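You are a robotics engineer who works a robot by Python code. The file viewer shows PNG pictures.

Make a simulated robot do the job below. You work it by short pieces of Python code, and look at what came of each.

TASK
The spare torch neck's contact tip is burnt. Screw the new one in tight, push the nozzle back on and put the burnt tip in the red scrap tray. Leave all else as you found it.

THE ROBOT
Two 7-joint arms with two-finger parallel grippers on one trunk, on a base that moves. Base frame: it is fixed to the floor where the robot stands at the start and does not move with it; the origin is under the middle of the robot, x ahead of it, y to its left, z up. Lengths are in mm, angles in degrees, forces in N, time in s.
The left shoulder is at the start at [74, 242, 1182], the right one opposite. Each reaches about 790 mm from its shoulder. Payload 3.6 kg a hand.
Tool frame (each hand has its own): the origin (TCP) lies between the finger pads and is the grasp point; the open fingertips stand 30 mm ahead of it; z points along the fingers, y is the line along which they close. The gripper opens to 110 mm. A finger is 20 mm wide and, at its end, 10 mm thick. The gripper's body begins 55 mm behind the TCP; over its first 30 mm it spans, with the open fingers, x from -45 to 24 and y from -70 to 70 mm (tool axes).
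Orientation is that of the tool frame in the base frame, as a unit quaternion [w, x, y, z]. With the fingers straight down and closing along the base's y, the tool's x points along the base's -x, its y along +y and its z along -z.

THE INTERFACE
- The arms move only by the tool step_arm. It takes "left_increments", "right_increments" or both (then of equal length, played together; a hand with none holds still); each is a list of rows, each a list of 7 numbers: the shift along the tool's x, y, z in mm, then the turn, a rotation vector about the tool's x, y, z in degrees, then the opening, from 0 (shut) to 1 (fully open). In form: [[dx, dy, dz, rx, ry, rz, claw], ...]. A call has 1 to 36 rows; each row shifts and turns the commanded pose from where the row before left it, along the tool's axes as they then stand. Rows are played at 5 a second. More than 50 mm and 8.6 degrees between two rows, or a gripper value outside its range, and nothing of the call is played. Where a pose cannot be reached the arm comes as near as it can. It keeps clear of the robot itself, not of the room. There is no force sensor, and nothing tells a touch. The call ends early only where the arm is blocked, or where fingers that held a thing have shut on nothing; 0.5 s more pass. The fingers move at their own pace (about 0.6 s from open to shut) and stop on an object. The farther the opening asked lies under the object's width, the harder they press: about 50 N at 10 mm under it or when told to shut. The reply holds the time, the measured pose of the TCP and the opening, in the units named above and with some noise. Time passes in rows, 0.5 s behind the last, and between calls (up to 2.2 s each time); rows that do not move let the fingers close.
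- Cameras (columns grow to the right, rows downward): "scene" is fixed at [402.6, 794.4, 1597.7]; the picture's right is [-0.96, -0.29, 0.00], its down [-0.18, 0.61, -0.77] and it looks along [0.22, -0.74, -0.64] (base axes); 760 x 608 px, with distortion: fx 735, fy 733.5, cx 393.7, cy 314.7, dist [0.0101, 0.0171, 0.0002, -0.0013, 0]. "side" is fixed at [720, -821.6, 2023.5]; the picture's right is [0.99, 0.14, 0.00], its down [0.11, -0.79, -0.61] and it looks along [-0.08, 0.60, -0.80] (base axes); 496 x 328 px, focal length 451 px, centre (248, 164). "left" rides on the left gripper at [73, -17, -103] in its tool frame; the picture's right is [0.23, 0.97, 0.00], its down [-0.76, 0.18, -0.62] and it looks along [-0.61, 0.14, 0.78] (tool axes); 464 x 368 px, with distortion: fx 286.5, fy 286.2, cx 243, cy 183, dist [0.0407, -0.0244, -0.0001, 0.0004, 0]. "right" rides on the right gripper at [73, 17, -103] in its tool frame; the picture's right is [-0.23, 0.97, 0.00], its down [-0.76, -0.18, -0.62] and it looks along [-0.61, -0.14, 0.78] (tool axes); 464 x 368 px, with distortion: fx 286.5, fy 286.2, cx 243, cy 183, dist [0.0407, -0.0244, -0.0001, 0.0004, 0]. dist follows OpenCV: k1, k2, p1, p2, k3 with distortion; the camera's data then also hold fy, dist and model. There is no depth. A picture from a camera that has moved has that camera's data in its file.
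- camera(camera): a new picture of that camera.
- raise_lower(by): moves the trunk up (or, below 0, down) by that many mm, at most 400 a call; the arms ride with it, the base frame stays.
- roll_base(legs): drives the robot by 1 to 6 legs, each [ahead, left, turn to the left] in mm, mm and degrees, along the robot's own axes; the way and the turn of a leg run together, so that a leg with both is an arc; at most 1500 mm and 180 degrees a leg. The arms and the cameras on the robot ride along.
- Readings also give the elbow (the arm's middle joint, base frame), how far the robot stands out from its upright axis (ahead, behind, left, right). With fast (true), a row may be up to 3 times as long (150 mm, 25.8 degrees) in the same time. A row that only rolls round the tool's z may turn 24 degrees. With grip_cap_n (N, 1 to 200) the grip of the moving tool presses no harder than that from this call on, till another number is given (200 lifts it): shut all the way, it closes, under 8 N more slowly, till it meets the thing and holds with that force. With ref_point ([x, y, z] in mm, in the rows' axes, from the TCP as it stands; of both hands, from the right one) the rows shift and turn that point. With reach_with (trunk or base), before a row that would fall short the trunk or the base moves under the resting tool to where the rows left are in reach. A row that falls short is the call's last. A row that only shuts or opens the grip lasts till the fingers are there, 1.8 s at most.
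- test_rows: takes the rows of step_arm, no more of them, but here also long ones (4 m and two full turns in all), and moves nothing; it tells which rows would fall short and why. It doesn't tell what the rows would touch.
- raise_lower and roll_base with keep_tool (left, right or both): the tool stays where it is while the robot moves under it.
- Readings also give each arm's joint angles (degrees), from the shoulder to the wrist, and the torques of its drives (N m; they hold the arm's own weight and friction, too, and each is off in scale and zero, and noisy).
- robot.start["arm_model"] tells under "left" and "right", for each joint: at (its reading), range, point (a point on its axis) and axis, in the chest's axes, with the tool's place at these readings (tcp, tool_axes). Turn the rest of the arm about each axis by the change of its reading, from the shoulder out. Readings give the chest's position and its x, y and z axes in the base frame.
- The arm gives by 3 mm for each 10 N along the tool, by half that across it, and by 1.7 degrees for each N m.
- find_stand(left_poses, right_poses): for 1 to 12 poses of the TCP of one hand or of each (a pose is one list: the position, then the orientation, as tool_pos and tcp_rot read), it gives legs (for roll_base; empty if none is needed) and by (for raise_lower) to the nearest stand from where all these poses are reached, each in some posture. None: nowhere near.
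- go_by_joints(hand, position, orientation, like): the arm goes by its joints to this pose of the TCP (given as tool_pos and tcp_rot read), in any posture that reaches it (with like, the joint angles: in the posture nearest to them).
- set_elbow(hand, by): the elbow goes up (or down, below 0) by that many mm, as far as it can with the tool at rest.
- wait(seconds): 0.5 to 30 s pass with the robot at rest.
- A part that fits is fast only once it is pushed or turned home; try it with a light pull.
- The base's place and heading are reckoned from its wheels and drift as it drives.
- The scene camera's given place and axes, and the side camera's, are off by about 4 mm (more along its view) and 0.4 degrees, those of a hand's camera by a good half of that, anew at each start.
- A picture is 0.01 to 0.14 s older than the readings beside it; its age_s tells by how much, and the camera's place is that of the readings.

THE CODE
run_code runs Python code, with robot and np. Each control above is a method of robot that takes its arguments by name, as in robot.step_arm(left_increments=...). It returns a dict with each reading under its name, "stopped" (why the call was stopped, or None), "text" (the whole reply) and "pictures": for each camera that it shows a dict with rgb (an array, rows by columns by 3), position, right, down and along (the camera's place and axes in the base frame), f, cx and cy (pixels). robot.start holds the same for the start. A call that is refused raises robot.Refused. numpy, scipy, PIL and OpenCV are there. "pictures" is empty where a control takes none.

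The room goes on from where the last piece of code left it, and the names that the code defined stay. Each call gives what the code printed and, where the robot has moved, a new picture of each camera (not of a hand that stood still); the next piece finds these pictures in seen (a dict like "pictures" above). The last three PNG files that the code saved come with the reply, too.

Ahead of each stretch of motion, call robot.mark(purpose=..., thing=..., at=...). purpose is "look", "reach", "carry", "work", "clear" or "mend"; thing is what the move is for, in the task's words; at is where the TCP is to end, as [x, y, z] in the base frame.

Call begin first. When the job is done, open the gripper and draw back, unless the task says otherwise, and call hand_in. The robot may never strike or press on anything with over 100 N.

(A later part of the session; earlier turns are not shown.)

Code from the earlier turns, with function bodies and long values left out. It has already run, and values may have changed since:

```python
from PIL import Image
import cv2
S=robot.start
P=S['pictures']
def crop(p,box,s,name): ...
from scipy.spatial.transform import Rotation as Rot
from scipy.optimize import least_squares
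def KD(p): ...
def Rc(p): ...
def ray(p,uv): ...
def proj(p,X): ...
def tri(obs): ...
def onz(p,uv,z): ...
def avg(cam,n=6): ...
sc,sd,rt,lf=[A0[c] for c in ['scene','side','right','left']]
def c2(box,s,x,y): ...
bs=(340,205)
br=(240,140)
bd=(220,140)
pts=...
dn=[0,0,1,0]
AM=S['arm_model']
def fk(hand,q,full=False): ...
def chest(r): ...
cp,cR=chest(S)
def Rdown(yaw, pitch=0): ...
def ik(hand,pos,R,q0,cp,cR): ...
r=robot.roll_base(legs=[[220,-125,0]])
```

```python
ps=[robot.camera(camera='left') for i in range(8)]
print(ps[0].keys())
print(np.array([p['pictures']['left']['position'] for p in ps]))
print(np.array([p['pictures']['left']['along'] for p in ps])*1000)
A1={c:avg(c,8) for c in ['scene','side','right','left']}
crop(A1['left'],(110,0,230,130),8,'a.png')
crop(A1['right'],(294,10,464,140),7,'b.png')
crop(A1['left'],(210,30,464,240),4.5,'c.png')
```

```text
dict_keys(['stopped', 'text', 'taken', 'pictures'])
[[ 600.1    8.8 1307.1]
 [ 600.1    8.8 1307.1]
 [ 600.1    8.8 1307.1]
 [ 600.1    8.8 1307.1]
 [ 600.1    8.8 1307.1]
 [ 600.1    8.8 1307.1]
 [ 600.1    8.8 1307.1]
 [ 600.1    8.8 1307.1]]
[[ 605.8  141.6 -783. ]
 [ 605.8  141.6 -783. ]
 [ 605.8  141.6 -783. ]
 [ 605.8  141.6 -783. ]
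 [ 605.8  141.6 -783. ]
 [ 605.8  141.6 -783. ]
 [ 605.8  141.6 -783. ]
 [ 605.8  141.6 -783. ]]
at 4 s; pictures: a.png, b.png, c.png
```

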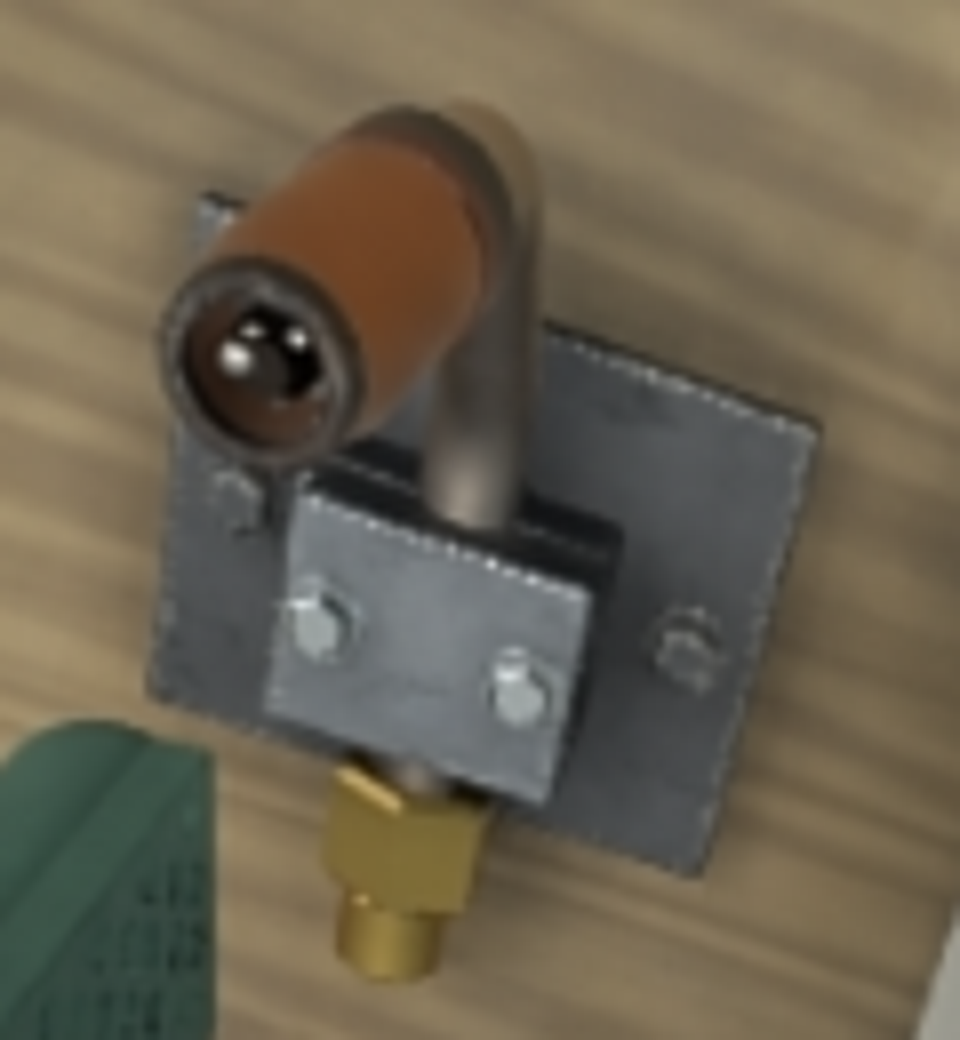

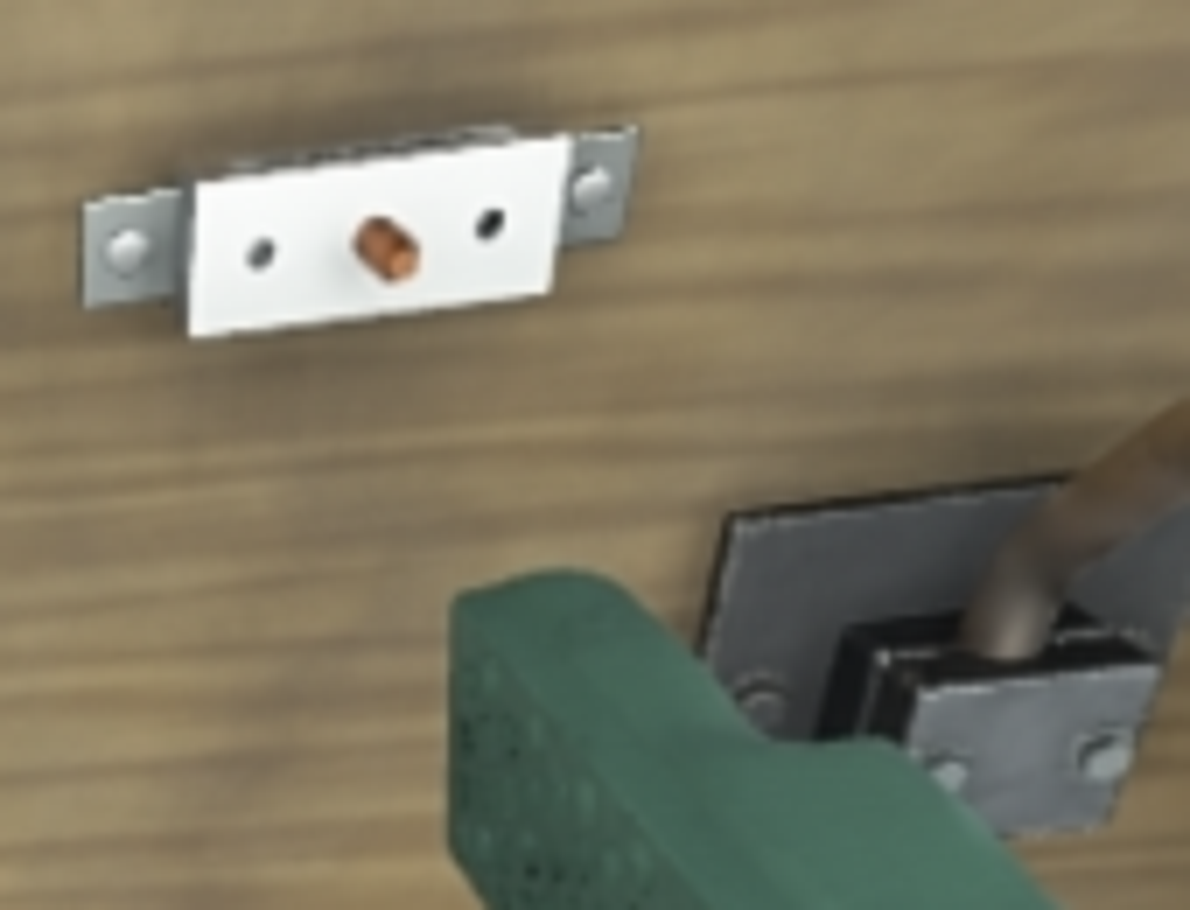

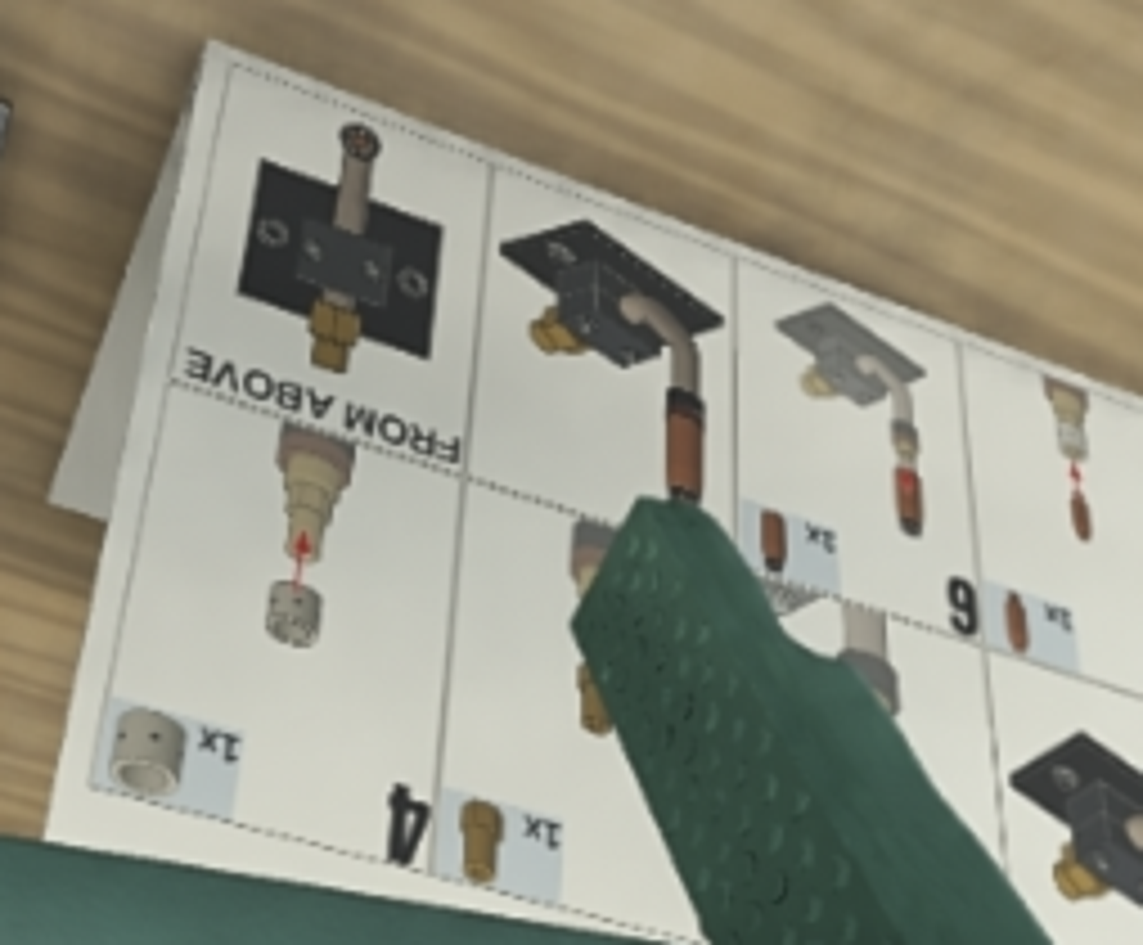

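```python
l1,r1=A1['left'],A1['right']
bl=(110,0);br1=(294,10)
print('nozzle top',tri([(sc,c2(bs,8,275,150)),(l1,c2(bl,8,262,362))]))
print('bolt+y',tri([(sc,c2((270,200),6,291,608)),(l1,c2(bl,8,518,697)),(r1,c2(br1,7,1105,762))]),tri([(l1,c2(bl,8,518,697)),(r1,c2(br1,7,1105,762))]))
print('bolt-y',tri([(sc,c2((270,200),6,354,530)),(l1,c2(bl,8,316,630)),(r1,c2(br1,7,948,776))]),tri([(l1,c2(bl,8,316,630)),(r1,c2(br1,7,948,776))]))
print('plate fl',tri([(sc,c2((270,200),6,410,885)),(l1,c2(bl,8,818,432))]))
print('plate fr',tri([(r1,c2(br1,7,730,518)),(l1,c2(bl,8,198,198))]))
print('hole+y',tri([(sc,c2(bs,8,717,634)),(r1,c2(br1,7,489,223))]))
print('hole-y',tri([(sc,c2(bs,8,797,509)),(r1,c2(br1,7,260,253))]))
print('tiptop',tri([(sc,c2(bs,8,762,487)),(r1,c2(br1,7,401,263))]))
N=tri([(sc,c2(bs,8,275,150)),(l1,c2(bl,8,262,362))])[0]
for z in range(1030,930,-10): print(z,(proj(sc,[N[0]-.314*12.5,N[1]+.949*12.5,z])+.5-bs)*8,(proj(l1,[N[0],N[1],z])+.5-bl)*8)
print('dia',np.linalg.norm(np.array([688,-61,980])-sc['position'])/735*140/8, 'tip dia',np.linalg.norm(np.array([632,-217,845])-sc['position'])/735*45/8)

def quatR(q): return Rot.from_quat([q[1],q[2],q[3],q[0]]).as_matrix()
MOUNT={'left':(np.array([72.7,-17,-103.]),np.array([[.2275,.9738,0],[-.7620,.1780,-.6226],[-.6063,.1416,.7825]])),
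       'right':(np.array([72.7,17,-103.]),np.array([[-.2275,.9738,0],[-.7620,-.1780,-.6226],[-.6063,-.1416,.7825]]))}
def toolof(hand,p):
    t,M=MOUNT[hand]; R=Rot.from_matrix(Rc(p).T@M).as_matrix()
    return np.array(p['position'])-R@t,R
def pose(hand): return toolof(hand,robot.camera(camera=hand)['pictures'][hand])
def yawof(R): return np.degrees(np.arctan2(-R[0,1],R[1,1]))
def show(hand):
    p,R=pose(hand); print(hand,p,'yaw %.2f'%yawof(R),'tilt',np.degrees(R[:2,2])); return p,R
def rows_from(p0,R0,seq):
    rows=[];p,R=np.array(p0,float),R0
    for pn,Rn,c in seq:
        rows.append(list(R.T@(np.array(pn)-p))+list(Rot.from_matrix(R.T@Rn).as_rotvec(degrees=True))+[float(c)])
        p,R=np.array(pn,float),Rn
    return [[float(x) for x in r] for r in rows]
from scipy.interpolate import PchipInterpolator
def path(way,n,ease=True):
    # way: list of [x,y,z,yaw,pitch,width]; smooth curve through them, n rows
    W=np.array(way,float); d=np.diff(W,axis=0)
    L=np.r_[0,np.cumsum(np.maximum(np.maximum(np.linalg.norm(d[:,:3],axis=1),3*np.linalg.norm(d[:,3:5],axis=1)),1e-3))]
    f=PchipInterpolator(L/L[-1],W,axis=0)
    t=np.arange(1,n+1)/n
    if ease:
        v=np.minimum(1,np.minimum(np.arange(1,n+1),np.arange(n,0,-1))/3.); t=np.cumsum(v)/v.sum()
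    return [(w[:3],Rdown(w[3],w[4]),np.clip(w[5]/110,0,1)) for w in f(t)]
pL,RL=show('left');pR,RR=show('right')
print(toolof('left',P['left']),toolof('right',P['right']))
rows=rows_from(pL,RL,path([[*pL,0,0,110],[688,-61,1080,55,0,60]],10))
print(robot.test_rows(left_increments=rows)['text'])
```

```text
nozzle top (array([ 687.89,  -65.12, 1023.98]), [3.4, 3.4])
bolt+y (array([782.22, -54.92, 869.61]), [2.62, 4.21, 2.31]) (array([777.66, -57.21, 876.95]), [1.51, 1.51])
bolt-y (array([777.8 , -91.91, 870.07]), [3.13, 4.52, 2.22]) (array([772.8 , -93.93, 878.08]), [0.9, 0.9])
plate fl (array([735.45, -11.51, 817.23]), [2.27, 2.27])
plate fr (array([ 718.16, -129.05,  827.21]), [0.8, 0.8])
hole+y (array([ 634.4 , -191.86,  834.85]), [1.48, 1.48])
hole-y (array([ 628.99, -242.08,  834.41]), [1.68, 1.68])
tiptop (array([ 631.6 , -217.26,  856.87]), [1.57, 1.57])
1030 [293.32 164.33] [249.93 409.29]
1020 [294.18 211.56] [273.94 386.4 ]
1010 [295.03 258.23] [296.59 364.8 ]
1000 [295.87 304.34] [317.98 344.39]
990 [296.69 349.91] [338.21 325.06]
980 [297.51 394.93] [357.39 306.74]
970 [298.31 439.43] [375.58 289.34]
960 [299.11 483.42] [392.87 272.8 ]
950 [299.89 526.89] [409.32 257.06]
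940 [300.67 569.87] [424.98 242.06]
dia 26.024535017988207 tip dia 9.807007863279443
left [ 672.73   25.78 1204.05] yaw 0.09 tilt [-0.02 -0.08]
right [ 555.   -369.24 1230.19] yaw 0.02 tilt [-0.    0.02]
(array([ 450.16,  150.9 , 1203.97]), array([[-1.,  0., -0.],
       [ 0.,  1.,  0.],
       [ 0.,  0., -1.]])) (array([ 331.46, -242.67, 1230.35]), array([[-1.,  0.,  0.],
       [ 0.,  1., -0.],
       [-0., -0., -1.]]))
every row is in reach
at 4 s; pictures: scene, side
```

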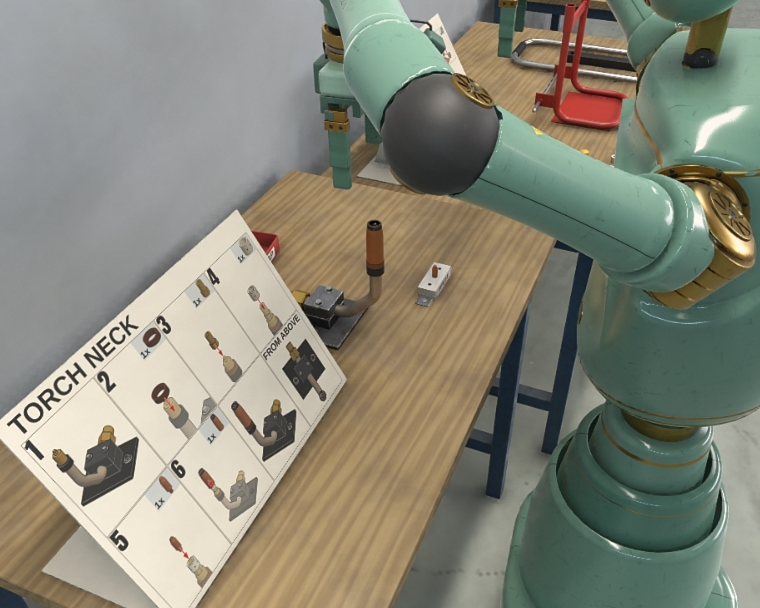

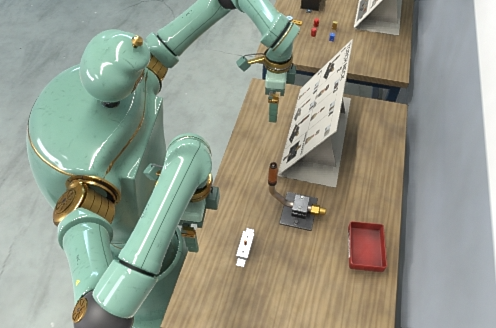

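```python
CMD={'left':(pL.copy(),RL.copy()),'right':(pR.copy(),RR.copy())}
WID={'left':110,'right':110}
LOG=[]
def brief(r,hand):
    print('t',r['time_s'],'stopped',r['stopped'],'| pos',r[hand+'_tool_pos'],'w',r[hand+'_width'],'q',r[hand+'_joint angles'],'tq',r[hand+'_joint torques'],'elb',r[hand+'_elbow'],'chest',r.get('chest position'))
def play(hand,seq,quiet=False,**kw):
    rows=rows_from(*CMD[hand],seq)
    r=robot.step_arm(**{hand+'_increments':rows},**kw)
    CMD[hand]=(np.array(seq[-1][0],float),seq[-1][1]); WID[hand]=seq[-1][2]*110
    LOG.append((hand,r))
    if not quiet or r['stopped']: brief(r,hand); show(hand)
    return r
robot.mark(purpose='reach',thing='nozzle',at=[685,-64,1072])
r=play('left',path([[*pL,0,0,110],[684,-52,1120,40,0,70],[685,-64,1072,50,0,55]],11))
print(r['text'])
L2=avg('left');crop(L2,(140,20,340,220),5,'a.png')
```

```text
t 6.4 stopped None | pos [685.2, -62.6, 1071.5] w 56.7 q [128.9, 18.7, -113.6, 98.4, 143.7, -89.0, 145.9] tq [13.7, 0.99, 6.36, -2.26, -0.15, 0.28, 0.01] elb [564.7, 191.9, 1323.6] chest [277.4, -124.3, 1184.5]
left [ 684.86  -61.75 1070.63] yaw 49.86 tilt [-0.    0.12]
time_s: 6.4
left_tool_pos: [685.2, -62.6, 1071.5]
left_tcp_rot: [-0.001, -0.423, 0.906, 0.001]
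left_width: 56.7
left_joint angles: [128.9, 18.7, -113.6, 98.4, 143.7, -89.0, 145.9]
left_joint torques: [13.7, 0.99, 6.36, -2.26, -0.15, 0.28, 0.01]
left_elbow: [564.7, 191.9, 1323.6]
right_tool_pos: [555.2, -367.3, 1230.5]
right_tcp_rot: [0.0, 0.0, 1.0, -0.001]
right_width: 110.0
right_joint angles: [133.4, 56.6, -80.4, 120.0, -110.0, 145.6, -165.6]
right_joint torques: [8.74, -3.06, 5.01, -3.37, 0.0, 0.07, -0.09]
right_elbow: [457.1, -609.1, 1297.3]
left joints allow a turn about the tool's z of: [360.0, -50.0]
trunk travel left (down, up): [-298.0, 465.0]
robot x, y, heading: [220.2, -123.1, -0.1]
stands out: [522.0, 302.0, 384.0, 553.0]
chest position: [277.4, -124.3, 1184.5]
chest axes: [[0.9887, 0.0015, -0.15], [-0.0015, 1.0, 0.0], [0.15, 0.0002, 0.9887]]
at 6 s; pictures: scene, left, side, a.png
```

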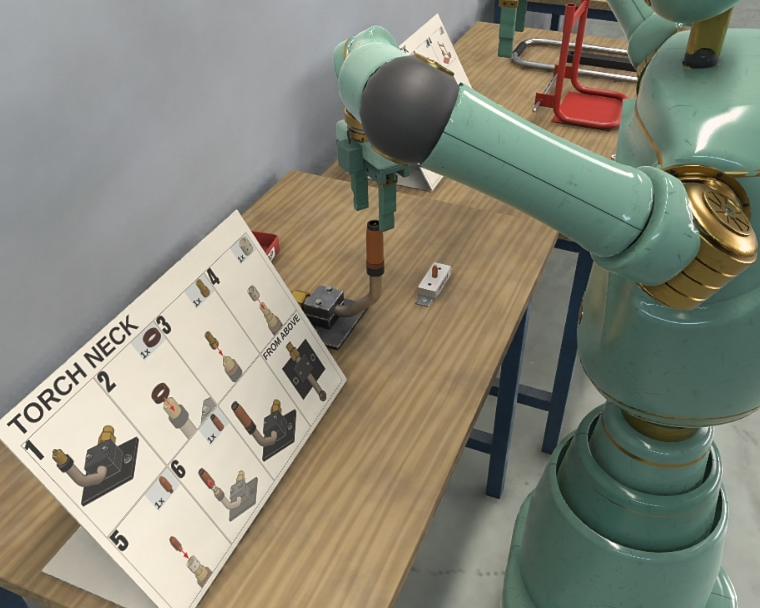

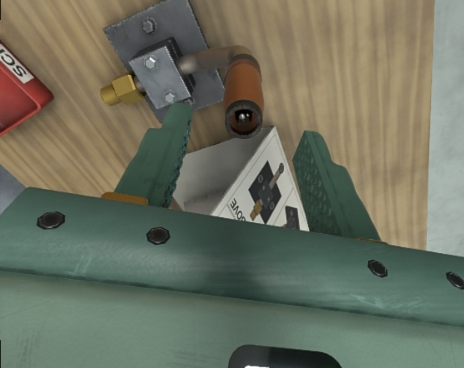

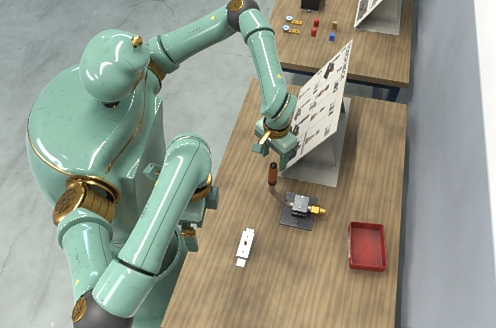

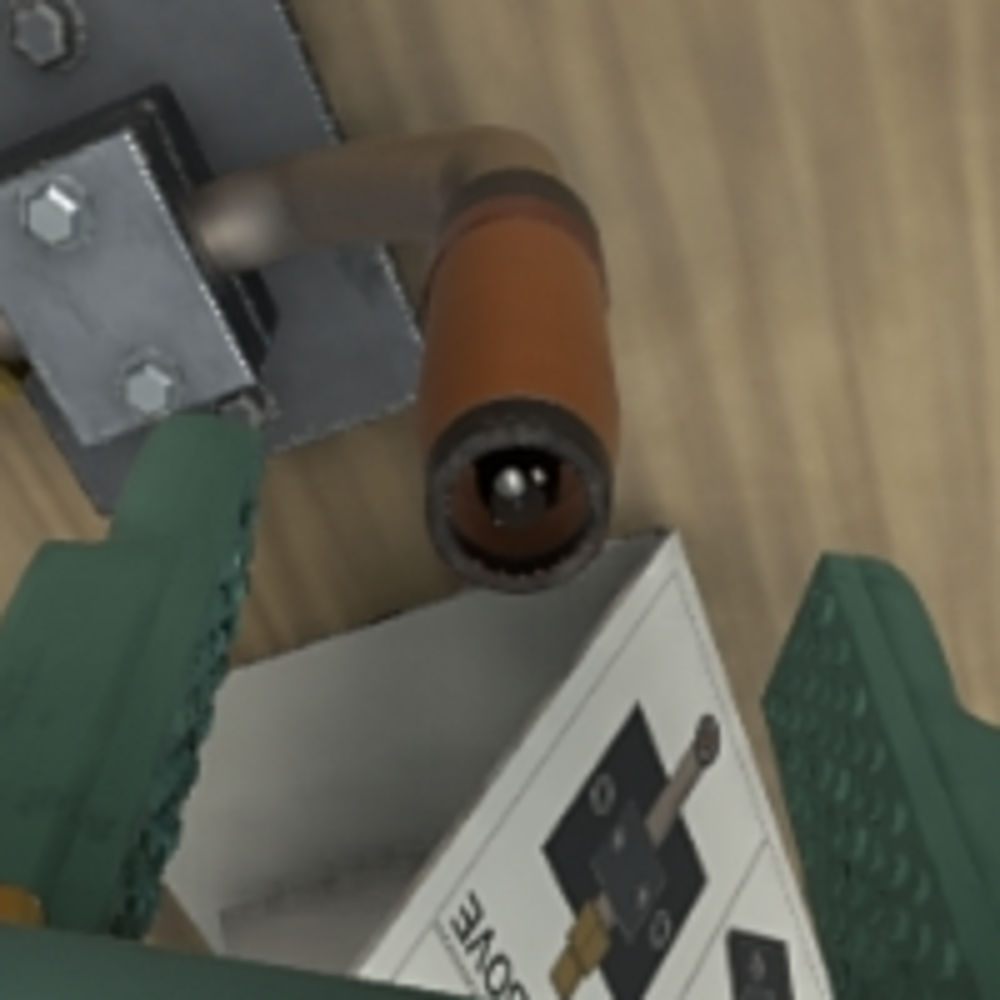

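```python
show('right'); show('left')
print(toolof('left',r['pictures']['left'])[0] if 'left' in r['pictures'] else None, toolof('left',seen['left'])[0], toolof('left',L2)[0])
print(r['pictures'].keys())
S2=avg('scene');D2=avg('side')
def mont(items,name):
    ims=[]
    for p,box,s in items:
        im=Image.fromarray(p['rgb'] if isinstance(p,dict) else p).crop(box); ims.append(im.resize((int(im.width*s),int(im.height*s)),Image.BICUBIC))
    W=sum(i.width for i in ims);H=max(i.height for i in ims);o=Image.new('RGB',(W,H));x=0
    for i in ims:o.paste(i,(x,0));x+=i.width
    o.save(name)
mont([(L2,(150,90,210,150),10),(L2,(280,115,340,175),10)],'a.png')
mont([(lf,(95,80,155,140),10),(lf,(325,130,385,190),10)],'b.png')
mont([(S2,(340,160,410,280),8),(D2,(245,120,305,200),10)],'c.png')
for p,w in [(L2,56.7),(lf,110)]:
    T,R=toolof('left',p)
    print([proj(p,T+R@np.array([x,y*w/2,30])) for y in(-1,1) for x in (10,-10)])
print(tri([(l1,c2(bl,8,262,362)),(L2,c2((140,20),5,518,505))]),tri([(sc,c2(bs,8,275,150)),(L2,c2((140,20),5,518,505))]))
```

```text
right [ 553.83 -366.8  1229.82] yaw 0.15 tilt [-0.07  0.  ]
left [ 684.86  -61.75 1070.63] yaw 49.86 tilt [-0.    0.12]
None [ 684.86  -61.75 1070.63] [ 684.86  -61.75 1070.63]
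dict_keys([])
[array([191.2 , 107.23]), array([186.83, 142.  ]), array([300.87, 130.89]), array([288.29, 162.09])]
[array([134.73,  94.81]), array([134.93, 131.63]), array([348.72, 141.  ]), array([332.76, 170.81])]
(array([ 683.32,  -64.36, 1028.1 ]), [0.14, 0.14]) (array([ 687.24,  -62.43, 1025.66]), [3.19, 3.19])
at 6 s; pictures: a.png, b.png, c.png
```

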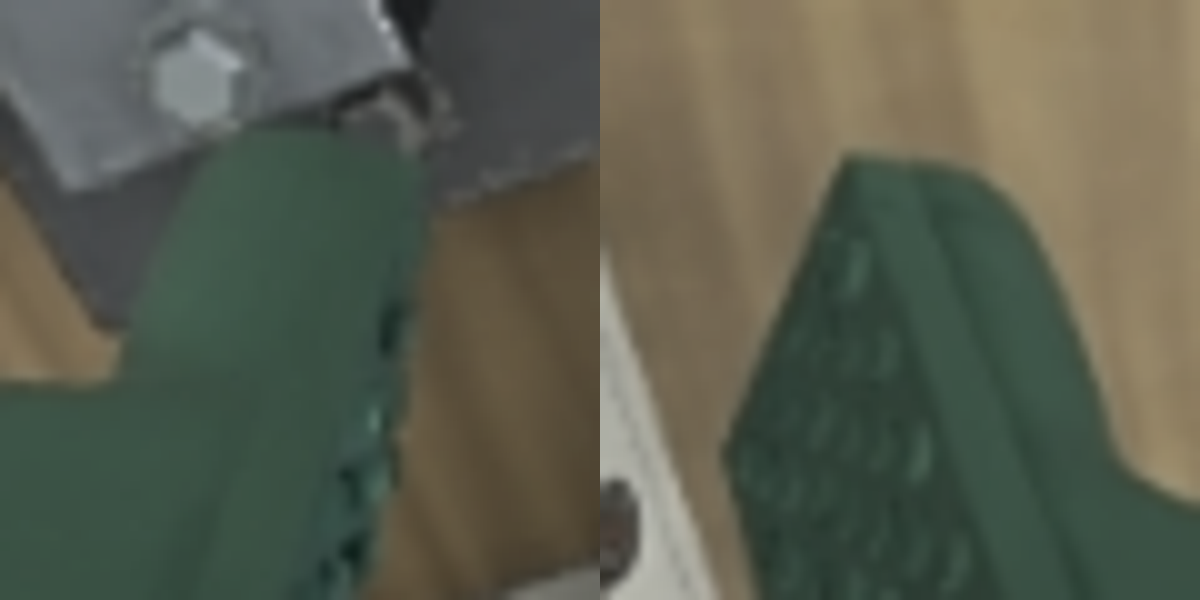

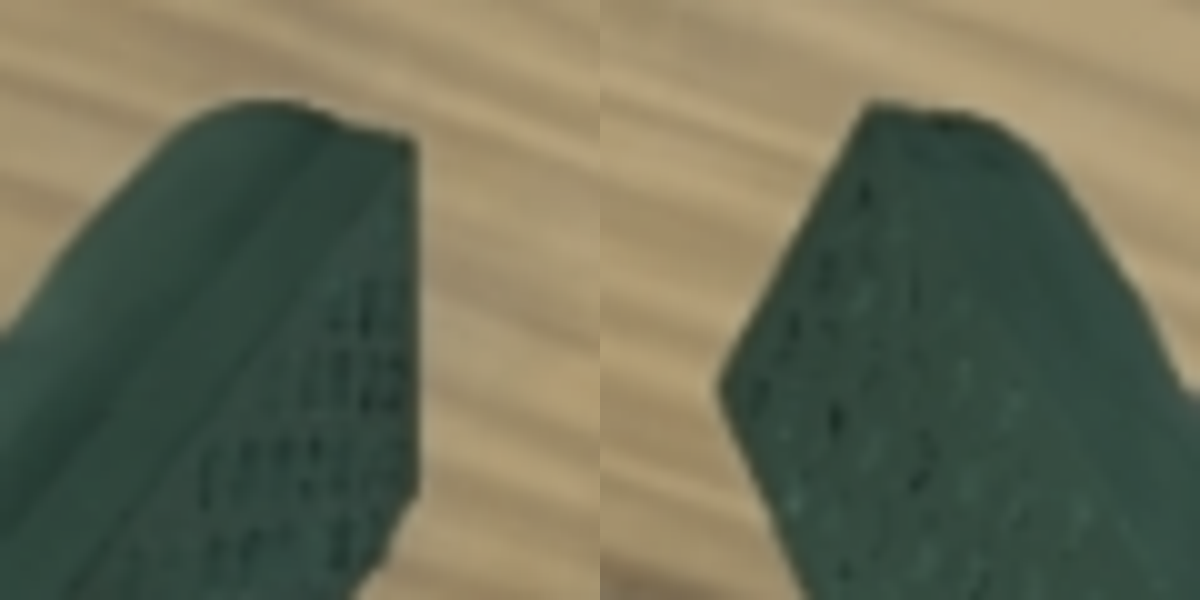

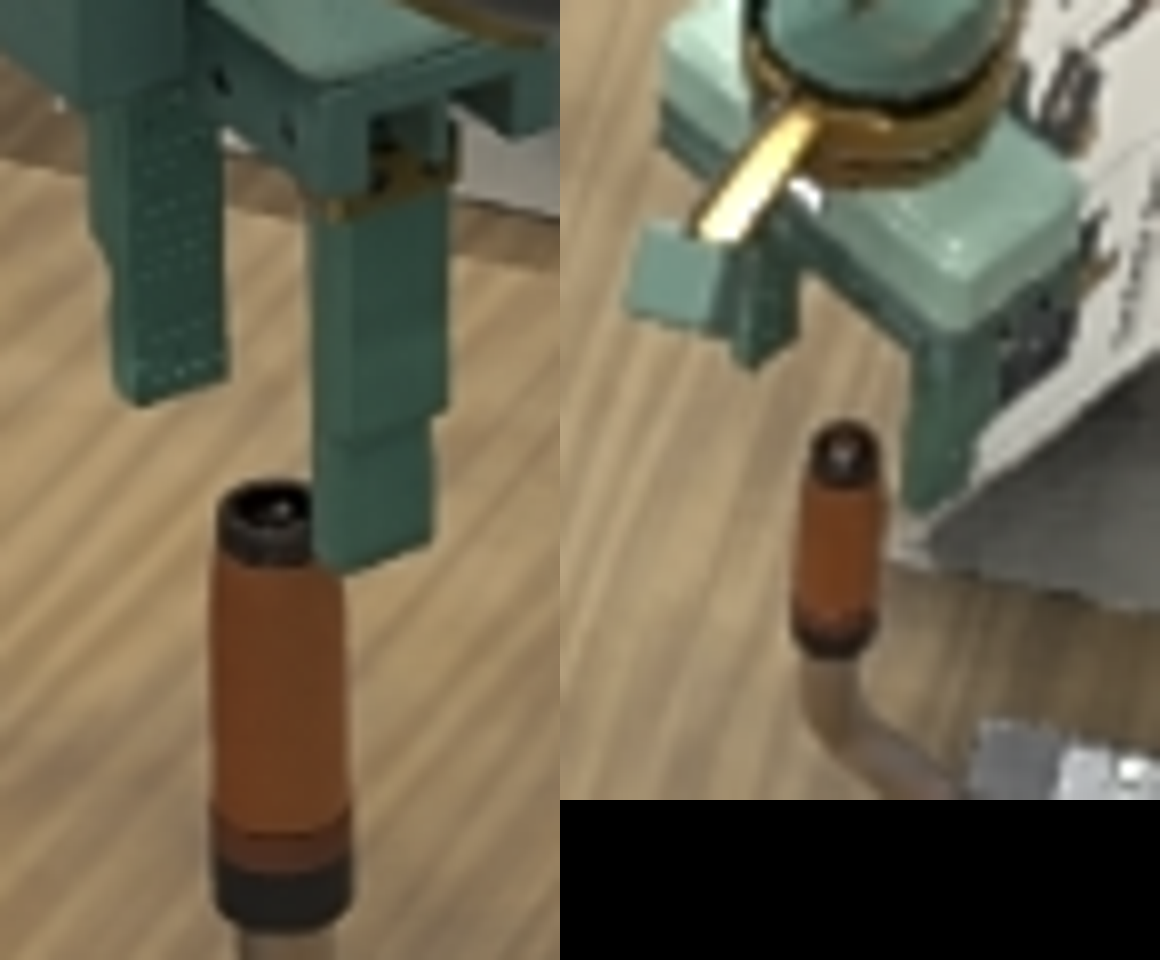

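```python
VIEWS={};OBS=[];FOBS=[]
def addview(name,cam,p,T=None,R=None,sig=0.5,odo=False):
    if cam in('left','right') and T is None: T,R=toolof(cam,p)
    VIEWS[name]=dict(cam=cam,p=p,T=T,R=R,sig=sig,odo=odo)
addview('sc','scene',sc);addview('sd','side',sd)
addview('l1','left',l1,np.array([672.7,26.4,1204.4]),Rdown(-.03),.4)
addview('r1','right',r1,np.array([554.9,-367.8,1229.9]),Rdown(0.0),.4)
addview('L2','left',L2,np.array([685.0,-62.6,1071.5]),Rdown(49.95),.4)
def ob(v,name,uv,s=0.35): OBS.append((v,name,np.array(uv,float),s))
def fo(camview,handview,sx,sy,w,uv,s=0.35): FOBS.append((camview,handview,sx,sy,w,np.array(uv,float),s))
b2=(140,20)
ob('sc','N',c2(bs,8,275,150),.25);ob('l1','N',c2(bl,8,262,362));ob('L2','N',c2(b2,5,518,505));ob('sd','N',c2((245,120),10,846-560,450),.4)
ob('sc','b+',c2((270,200),6,291,608));ob('l1','b+',c2(bl,8,518,697));ob('r1','b+',c2(br1,7,1105,762));ob('L2','b+',c2((150,90),10,190,84))
ob('sc','b-',c2((270,200),6,354,530));ob('l1','b-',c2(bl,8,316,630));ob('r1','b-',c2(br1,7,948,776));ob('L2','b-',c2(b2,5,48,220))
ob('sc','pfl',c2((270,200),6,410,882),.6);ob('l1','pfl',c2(bl,8,818,432),.5);ob('sd','pfl',c2(bd,6,405,312),.6)
ob('r1','pfr',c2(br1,7,730,518),.5);ob('l1','pfr',c2(bl,8,198,198),.5);ob('sd','pfr',c2(bd,6,358,497),.6)
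ob('sc','h+',c2(bs,8,717,634),.25);ob('r1','h+',c2(br1,7,489,223),.25);ob('sd','h+',c2(bd,6,164,580),.5)
ob('sc','h-',c2(bs,8,797,509),.25);ob('r1','h-',c2(br1,7,260,253),.25);ob('sd','h-',c2(bd,6,140,668),.5)
ob('sc','tip',c2(bs,8,762,487),.4);ob('r1','tip',c2(br1,7,401,263),.4)
ob('sc','sign',(346.5,380),.8);ob('l1','sign',c2((210,30),4.5,208,40),.6);ob('L2','sign',c2(b2,5,675,530),.6)
fo('l1','l1',1,-1,110,c2((95,80),10,418,140));fo('l1','l1',-1,-1,110,c2((95,80),10,420,493),.5)
fo('l1','l1',1,1,110,c2((325,130),10,268,100));fo('l1','l1',-1,1,110,c2((325,130),10,115,387),.5)
fo('L2','L2',1,1,56.7,c2((280,115),10,245,152));fo('L2','L2',-1,1,56.7,c2((280,115),10,121,457),.5);fo('L2','L2',1,-1,56.7,c2((150,90),10,432,160),.8)
fo('sc','L2',1,-1,56.7,c2((340,160),8,230,381),.4);fo('sc','L2',-1,-1,56.7,c2((340,160),8,138,409),.4)
CAMS=['scene','side','left','right']
def camfix(cam,p,e,T=None,R=None):
    q=dict(p); dR=Rot.from_rotvec(np.radians(e[3:])).as_matrix()
    if cam in('left','right'):
        t,M=MOUNT[cam]; q['position']=T+R@(t+e[:3]); A=R@dR@Rot.from_matrix(M.T).as_matrix()
    else:
        q['position']=np.array(P[cam]['position'])+e[:3]; A=dR@Rot.from_matrix(Rc(P[cam]).T).as_matrix()
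    q['right'],q['down'],q['along']=A.T; return q
def bundle(verbose=True):
    global E,PT,FG,VP
    names=sorted({o[1] for o in OBS}); hv=[v for v in VIEWS if VIEWS[v]['T'] is not None]
    X0=np.array([tri([(VIEWS[v]['p'],uv) for v,n,uv,s in OBS if n==nm])[0] for nm in names])
    def unpack(x):
        E={c:x[6*i:6*i+6] for i,c in enumerate(CAMS)}; fg=x[24:26]
        V={v:x[26+6*i:32+6*i] for i,v in enumerate(hv)}; X=dict(zip(names,X0+x[26+6*len(hv):].reshape(-1,3)))
        TP={v:(VIEWS[v]['T']+V[v][:3],Rot.from_rotvec(np.radians(V[v][3:])).as_matrix()@VIEWS[v]['R']) for v in hv}
        C={v:camfix(d['cam'],d['p'],E[d['cam']],*(TP[v] if v in TP else (None,None))) for v,d in VIEWS.items()}
        return E,fg,V,X,TP,C
    def f(x):
        E,fg,V,X,TP,C=unpack(x); res=[]
        for v,n,uv,s in OBS: res+=list((proj(C[v],X[n])-uv)/s)
        for cv,hv_,sx,sy,w,uv,s in FOBS:
            T,R=TP[hv_]; res+=list((proj(C[cv],T+R@np.array([sx*(10+fg[0]),sy*w/2,30+fg[1]]))-uv)/s)
        for c in CAMS: res+=list(E[c]/(np.array([5,5,5,.4,.4,.4]) if c in('scene','side') else np.array([2,2,2,.22,.22,.22])))
        res+=list(fg/.4)
        for v in hv: res+=list(V[v][:3]/VIEWS[v]['sig'])+list(V[v][3:]/.08)
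        return np.array(res)
    s=least_squares(f,np.zeros(26+6*len(hv)+3*len(names)))
    E,FG,V,PT,TP,VP=unpack(s.x); cov=np.linalg.inv(s.jac.T@s.jac); sg=np.sqrt(np.diag(cov))
    if verbose:
        print('cost',s.cost,'n',len(s.fun)-len(s.x),'fg',FG)
        for i,c in enumerate(CAMS): print(c,E[c],sg[6*i:6*i+6])
        for i,n in enumerate(names): print(n,PT[n],sg[26+6*len(hv)+3*i:][:3])
        rr=s.fun[:2*(len(OBS)+len(FOBS))].reshape(-1,2)
        for o,e in zip(OBS+FOBS,rr):
            if np.abs(e).max()>2: print(' big',o[:4],e)
    return TP
TP=bundle()
mont([(r1,(110,130,170,190),10),(r1,(340,80,400,140),10)],'a.png')
```

```text
cost 15.68919339289695 n 49 fg [-0.45 -0.06]
scene [ 0.01 -1.62 -4.42 -0.22 -0.38 -0.55] [3.3  4.05 3.74 0.21 0.17 0.19]
side [ 0.59 -0.51  0.79 -0.07 -0.07  0.04] [4.21 4.41 4.26 0.19 0.21 0.26]
left [-1.76 -1.06  0.32 -0.07  0.05  0.03] [0.37 0.38 0.47 0.12 0.14 0.1 ]
right [ 0.07 -0.67  0.66  0.1   0.05 -0.  ] [1.52 1.59 1.72 0.17 0.17 0.17]
N [ 684.75  -64.65 1029.47] [0.4  0.39 0.71]
b+ [778.88 -56.77 874.28] [0.71 0.66 1.27]
b- [774.56 -93.84 874.67] [0.7  0.66 1.28]
h+ [ 630.41 -194.33  839.6 ] [0.81 0.88 1.41]
h- [ 624.76 -243.92  839.63] [0.88 0.94 1.55]
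pfl [732.22 -11.36 826.89] [0.98 0.96 1.83]
pfr [ 719.14 -128.9   825.06] [0.9  0.87 1.94]
sign [696.35  51.36 822.71] [0.9  0.95 1.78]
tip [ 627.43 -219.43  861.71] [0.9  0.98 1.53]
at 6 s; pictures: a.png
```

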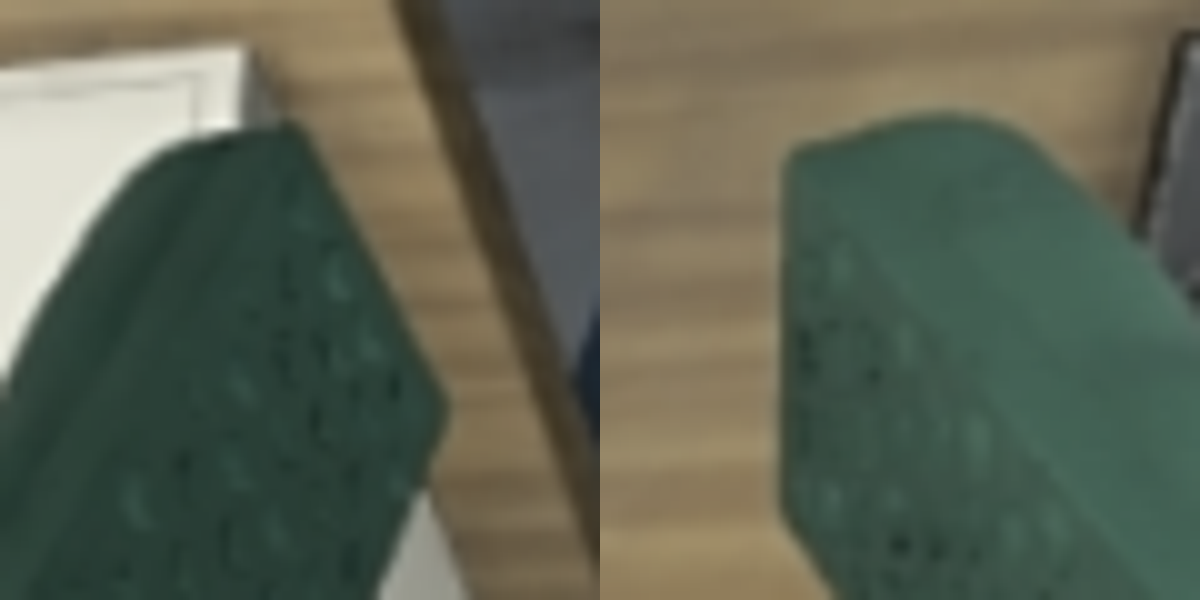

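```python
fo('r1','r1',1,-1,110,c2((110,130),10,298,120),.5);fo('r1','r1',-1,-1,110,c2((110,130),10,452,408),.5)
fo('r1','r1',1,1,110,c2((340,80),10,182,152));fo('r1','r1',-1,1,110,c2((340,80),10,180,510),.5)
TP=bundle()
print(TP['L2'][0],yawof(TP['L2'][1]))
N=PT['N']
for z in range(1030,930,-10): print(z,(proj(VP['sc'],[N[0]-.314*12.5,N[1]+.949*12.5,z])+.5-bs)*8)
def overlay(p,box,s,circles=(),pts=(),img=None):
    im=Image.fromarray(p['rgb'] if img is None else img).crop(box); im=np.array(im.resize((int(im.width*s),int(im.height*s)),Image.BICUBIC))
    a=np.linspace(0,2*np.pi,49)
    for c,rad in circles:
        uv=(proj(p,np.array(c)+rad*np.c_[np.cos(a),np.sin(a),0*a])+.5-box[:2])*s
        cv2.polylines(im,[(uv*16).astype(np.int32)],False,(0,255,255),1,cv2.LINE_AA,4)
    for X in pts:
        uv=(proj(p,X)+.5-box[:2])*s; cv2.drawMarker(im,tuple(int(round(u)) for u in uv),(0,255,0),cv2.MARKER_CROSS,10,1)
    return im
def savem(ims,name):
    H=max(i.shape[0] for i in ims); Image.fromarray(np.hstack([np.pad(i,((0,H-i.shape[0]),(0,0),(0,0))) for i in ims])).save(name)
cs=[(N,11),([N[0],N[1],1005],12.5),([N[0],N[1],967],12.5),([N[0],N[1],945],13.5)]
savem([overlay(VP['sc'],(355,210,395,290),10,cs),overlay(VP['L2'],(210,40,280,145),8,cs),overlay(VP['l1'],(120,5,185,70),8,cs)],'a.png')
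```

```text
cost 17.719775658457664 n 57 fg [-0.46 -0.12]
scene [-0.86 -2.23 -4.7  -0.23 -0.39 -0.48] [3.2  3.92 3.62 0.21 0.17 0.18]
side [ 0.69 -0.59  1.03 -0.08 -0.09  0.07] [4.21 4.39 4.18 0.19 0.21 0.26]
left [-1.8  -0.99  0.24 -0.05  0.07  0.04] [0.36 0.38 0.47 0.12 0.13 0.1 ]
right [-1.15 -2.4   2.15 -0.03  0.07 -0.1 ] [0.36 0.37 0.5  0.12 0.13 0.1 ]
N [ 684.77  -64.73 1029.47] [0.4  0.38 0.71]
b+ [778.97 -56.97 874.1 ] [0.7  0.65 1.24]
b- [774.67 -94.05 874.47] [0.69 0.64 1.25]
h+ [ 630.71 -194.71  839.49] [0.73 0.72 1.31]
h- [ 625.11 -244.25  839.56] [0.77 0.71 1.44]
pfl [732.25 -11.54 826.83] [0.96 0.95 1.79]
pfr [ 719.19 -129.15  824.95] [0.89 0.85 1.86]
sign [696.37  51.16 822.64] [0.88 0.94 1.74]
tip [ 627.77 -219.86  861.57] [0.81 0.8  1.44]
[ 684.75  -62.35 1071.29] 49.92780552161513
1030 [275.43 187.21]
1020 [276.69 234.7 ]
1010 [277.93 281.62]
1000 [279.16 327.97]
990 [280.37 373.78]
980 [281.57 419.06]
970 [282.75 463.8 ]
960 [283.92 508.03]
950 [285.07 551.74]
940 [286.21 594.96]
at 6 s; pictures: a.png
```

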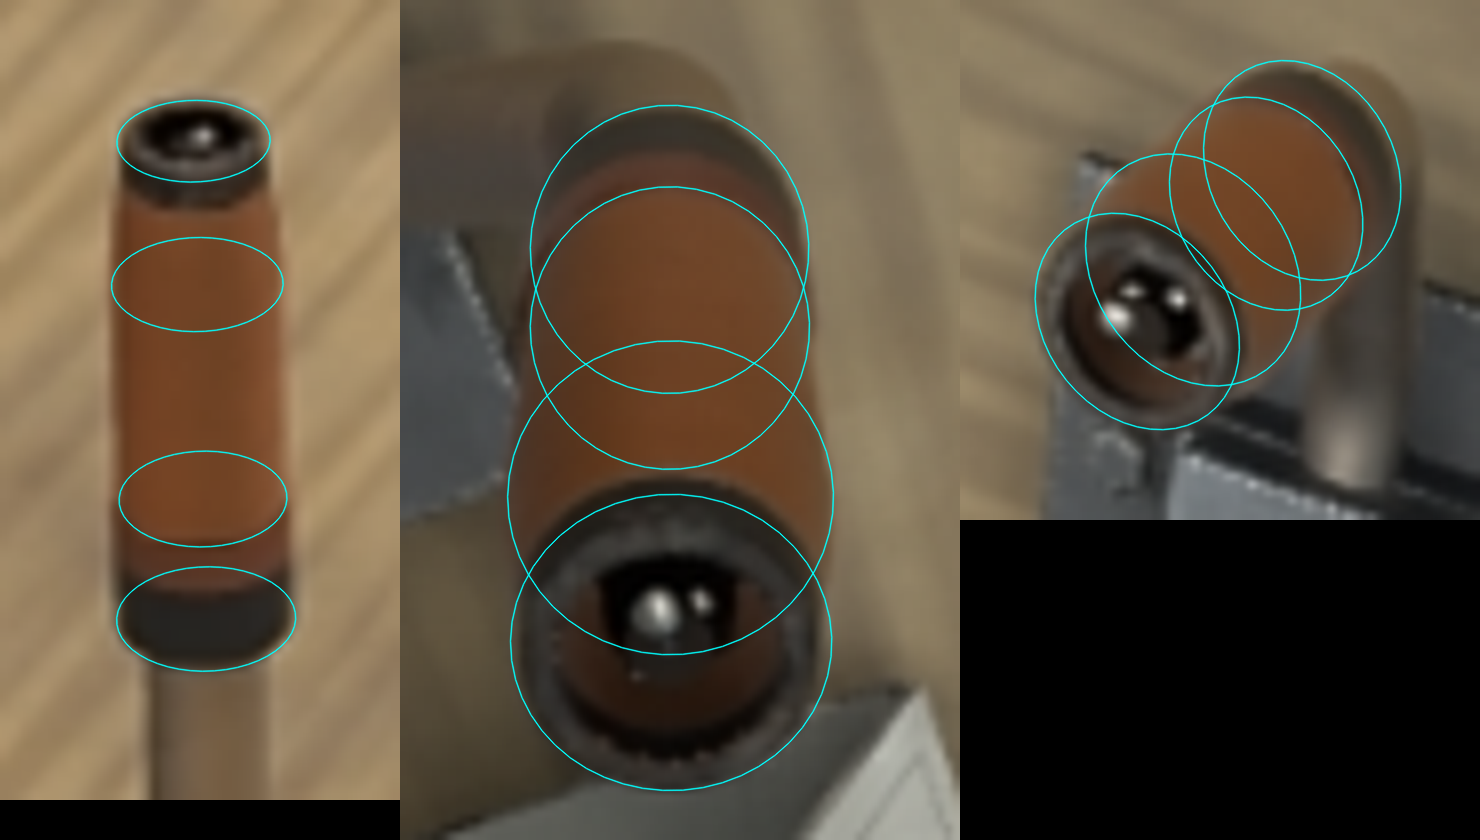

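```python
CMD['left']=(np.array([684.85,-62.7,1071.5]),Rdown(49.95))
AX=np.array([684.8,-64.7])
robot.mark(purpose='reach',thing='nozzle',at=[*AX,1008])
seq=path([[*CMD['left'][0],50,0,55],[*AX,1055,50,0,52],[*AX,1008,50,0,40]],7)
seq+=[(seq[-1][0],seq[-1][1],0)]
r=play('left',seq)
L3=avg('left');S3=avg('scene');mont([(L3,(160,70,330,260),4.5),(S3,(340,170,410,290),7)],'a.png')
```

```text
t 8.8 stopped None | pos [685.4, -63.6, 1008.1] w 24.7 q [122.3, 18.0, -116.2, 100.4, 133.6, -81.7, 146.7] tq [13.11, 0.54, 5.62, -0.51, 0.31, -0.19, 0.1] elb [579.0, 190.0, 1291.5] chest [277.6, -124.7, 1184.5]
left [ 685.28  -65.23 1008.06] yaw 50.01 tilt [0.05 0.03]
at 9 s; pictures: scene, left, side, a.png
```

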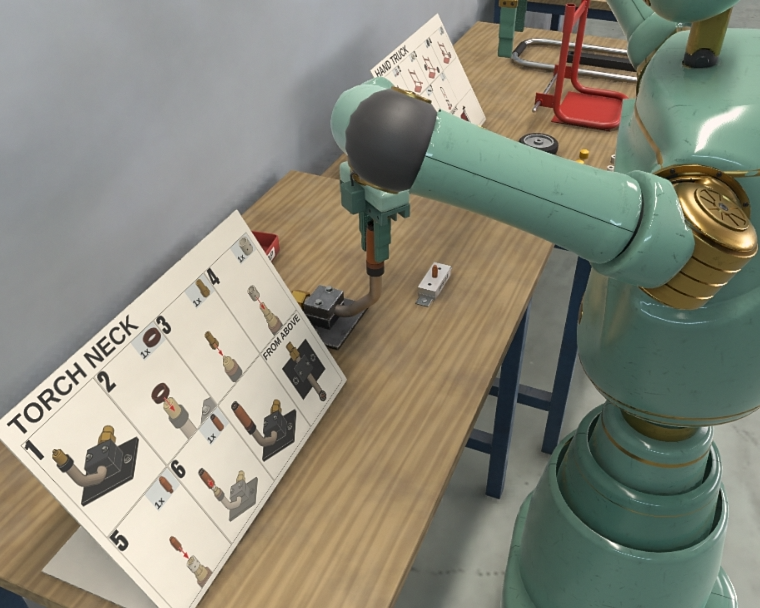

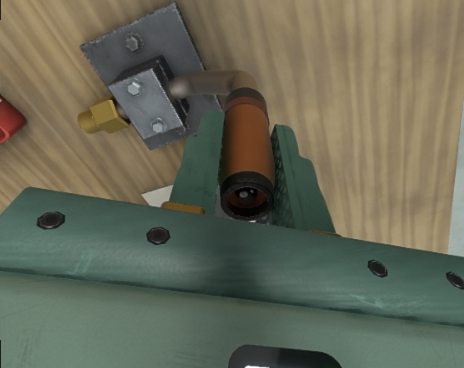

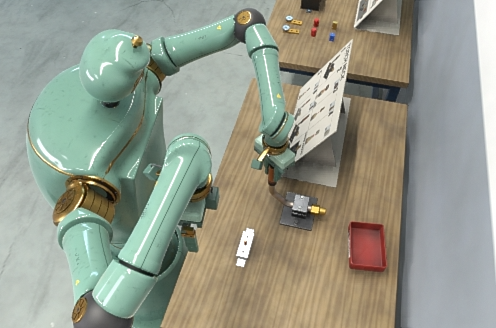

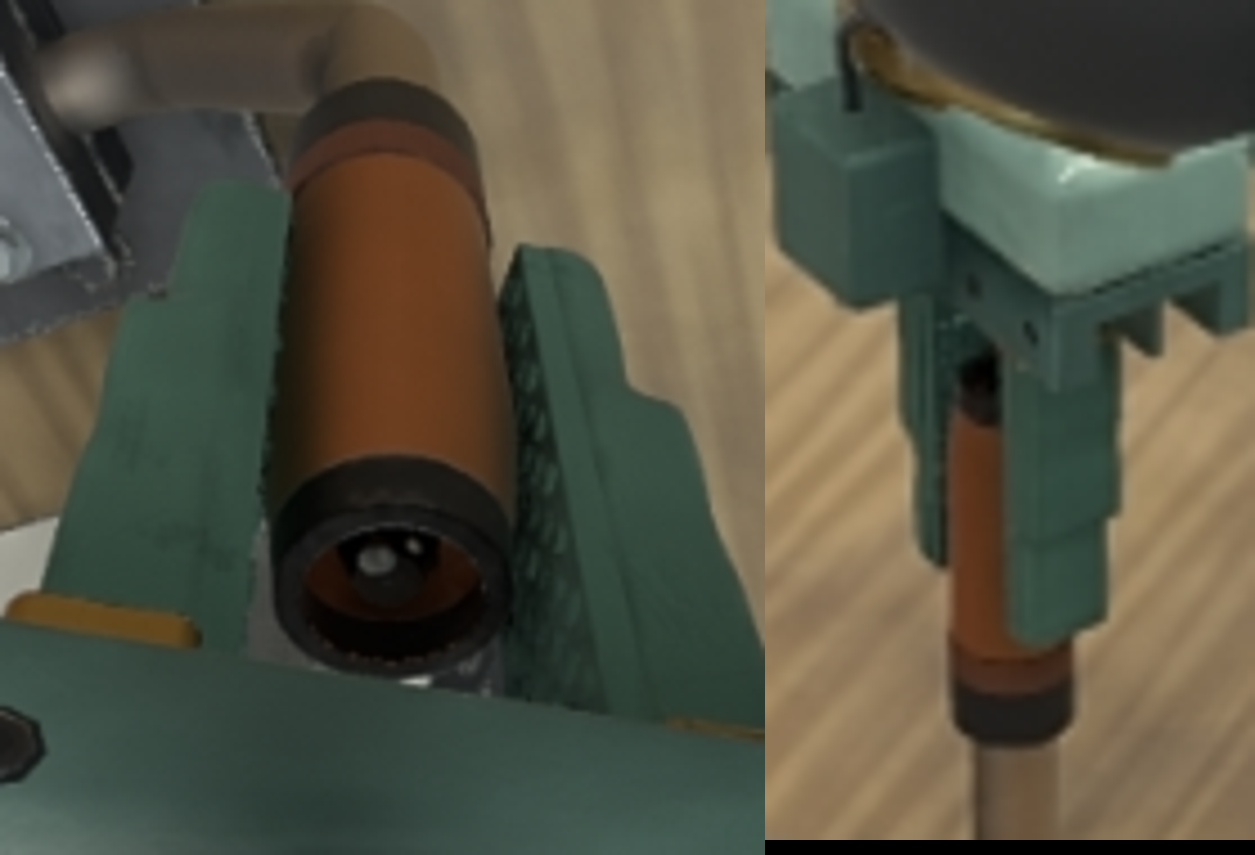

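```python
rg=r
robot.mark(purpose='work',thing='nozzle',at=[*AX,1032])
seq=[(np.array([*AX,1008+d]),Rdown(50),0) for d in [1.5,3.5,6,9,12,16,20,24]]
r=play('left',seq)
L4=avg('left');S4=avg('scene');mont([(L4,(160,50,330,260),4.5),(S4,(340,170,410,290),7)],'a.png')
```

```text
t 10.6 stopped None | pos [685.6, -62.2, 1032.5] w 24.7 q [124.9, 18.1, -115.3, 99.5, 137.7, -84.5, 146.2] tq [14.63, 0.09, 6.52, -2.37, -0.01, 0.19, 0.02] elb [574.7, 189.8, 1304.2] chest [277.4, -124.3, 1184.5]
left [ 684.96  -63.29 1032.08] yaw 49.99 tilt [-0.14  0.22]
at 11 s; pictures: scene, left, side, a.png
```

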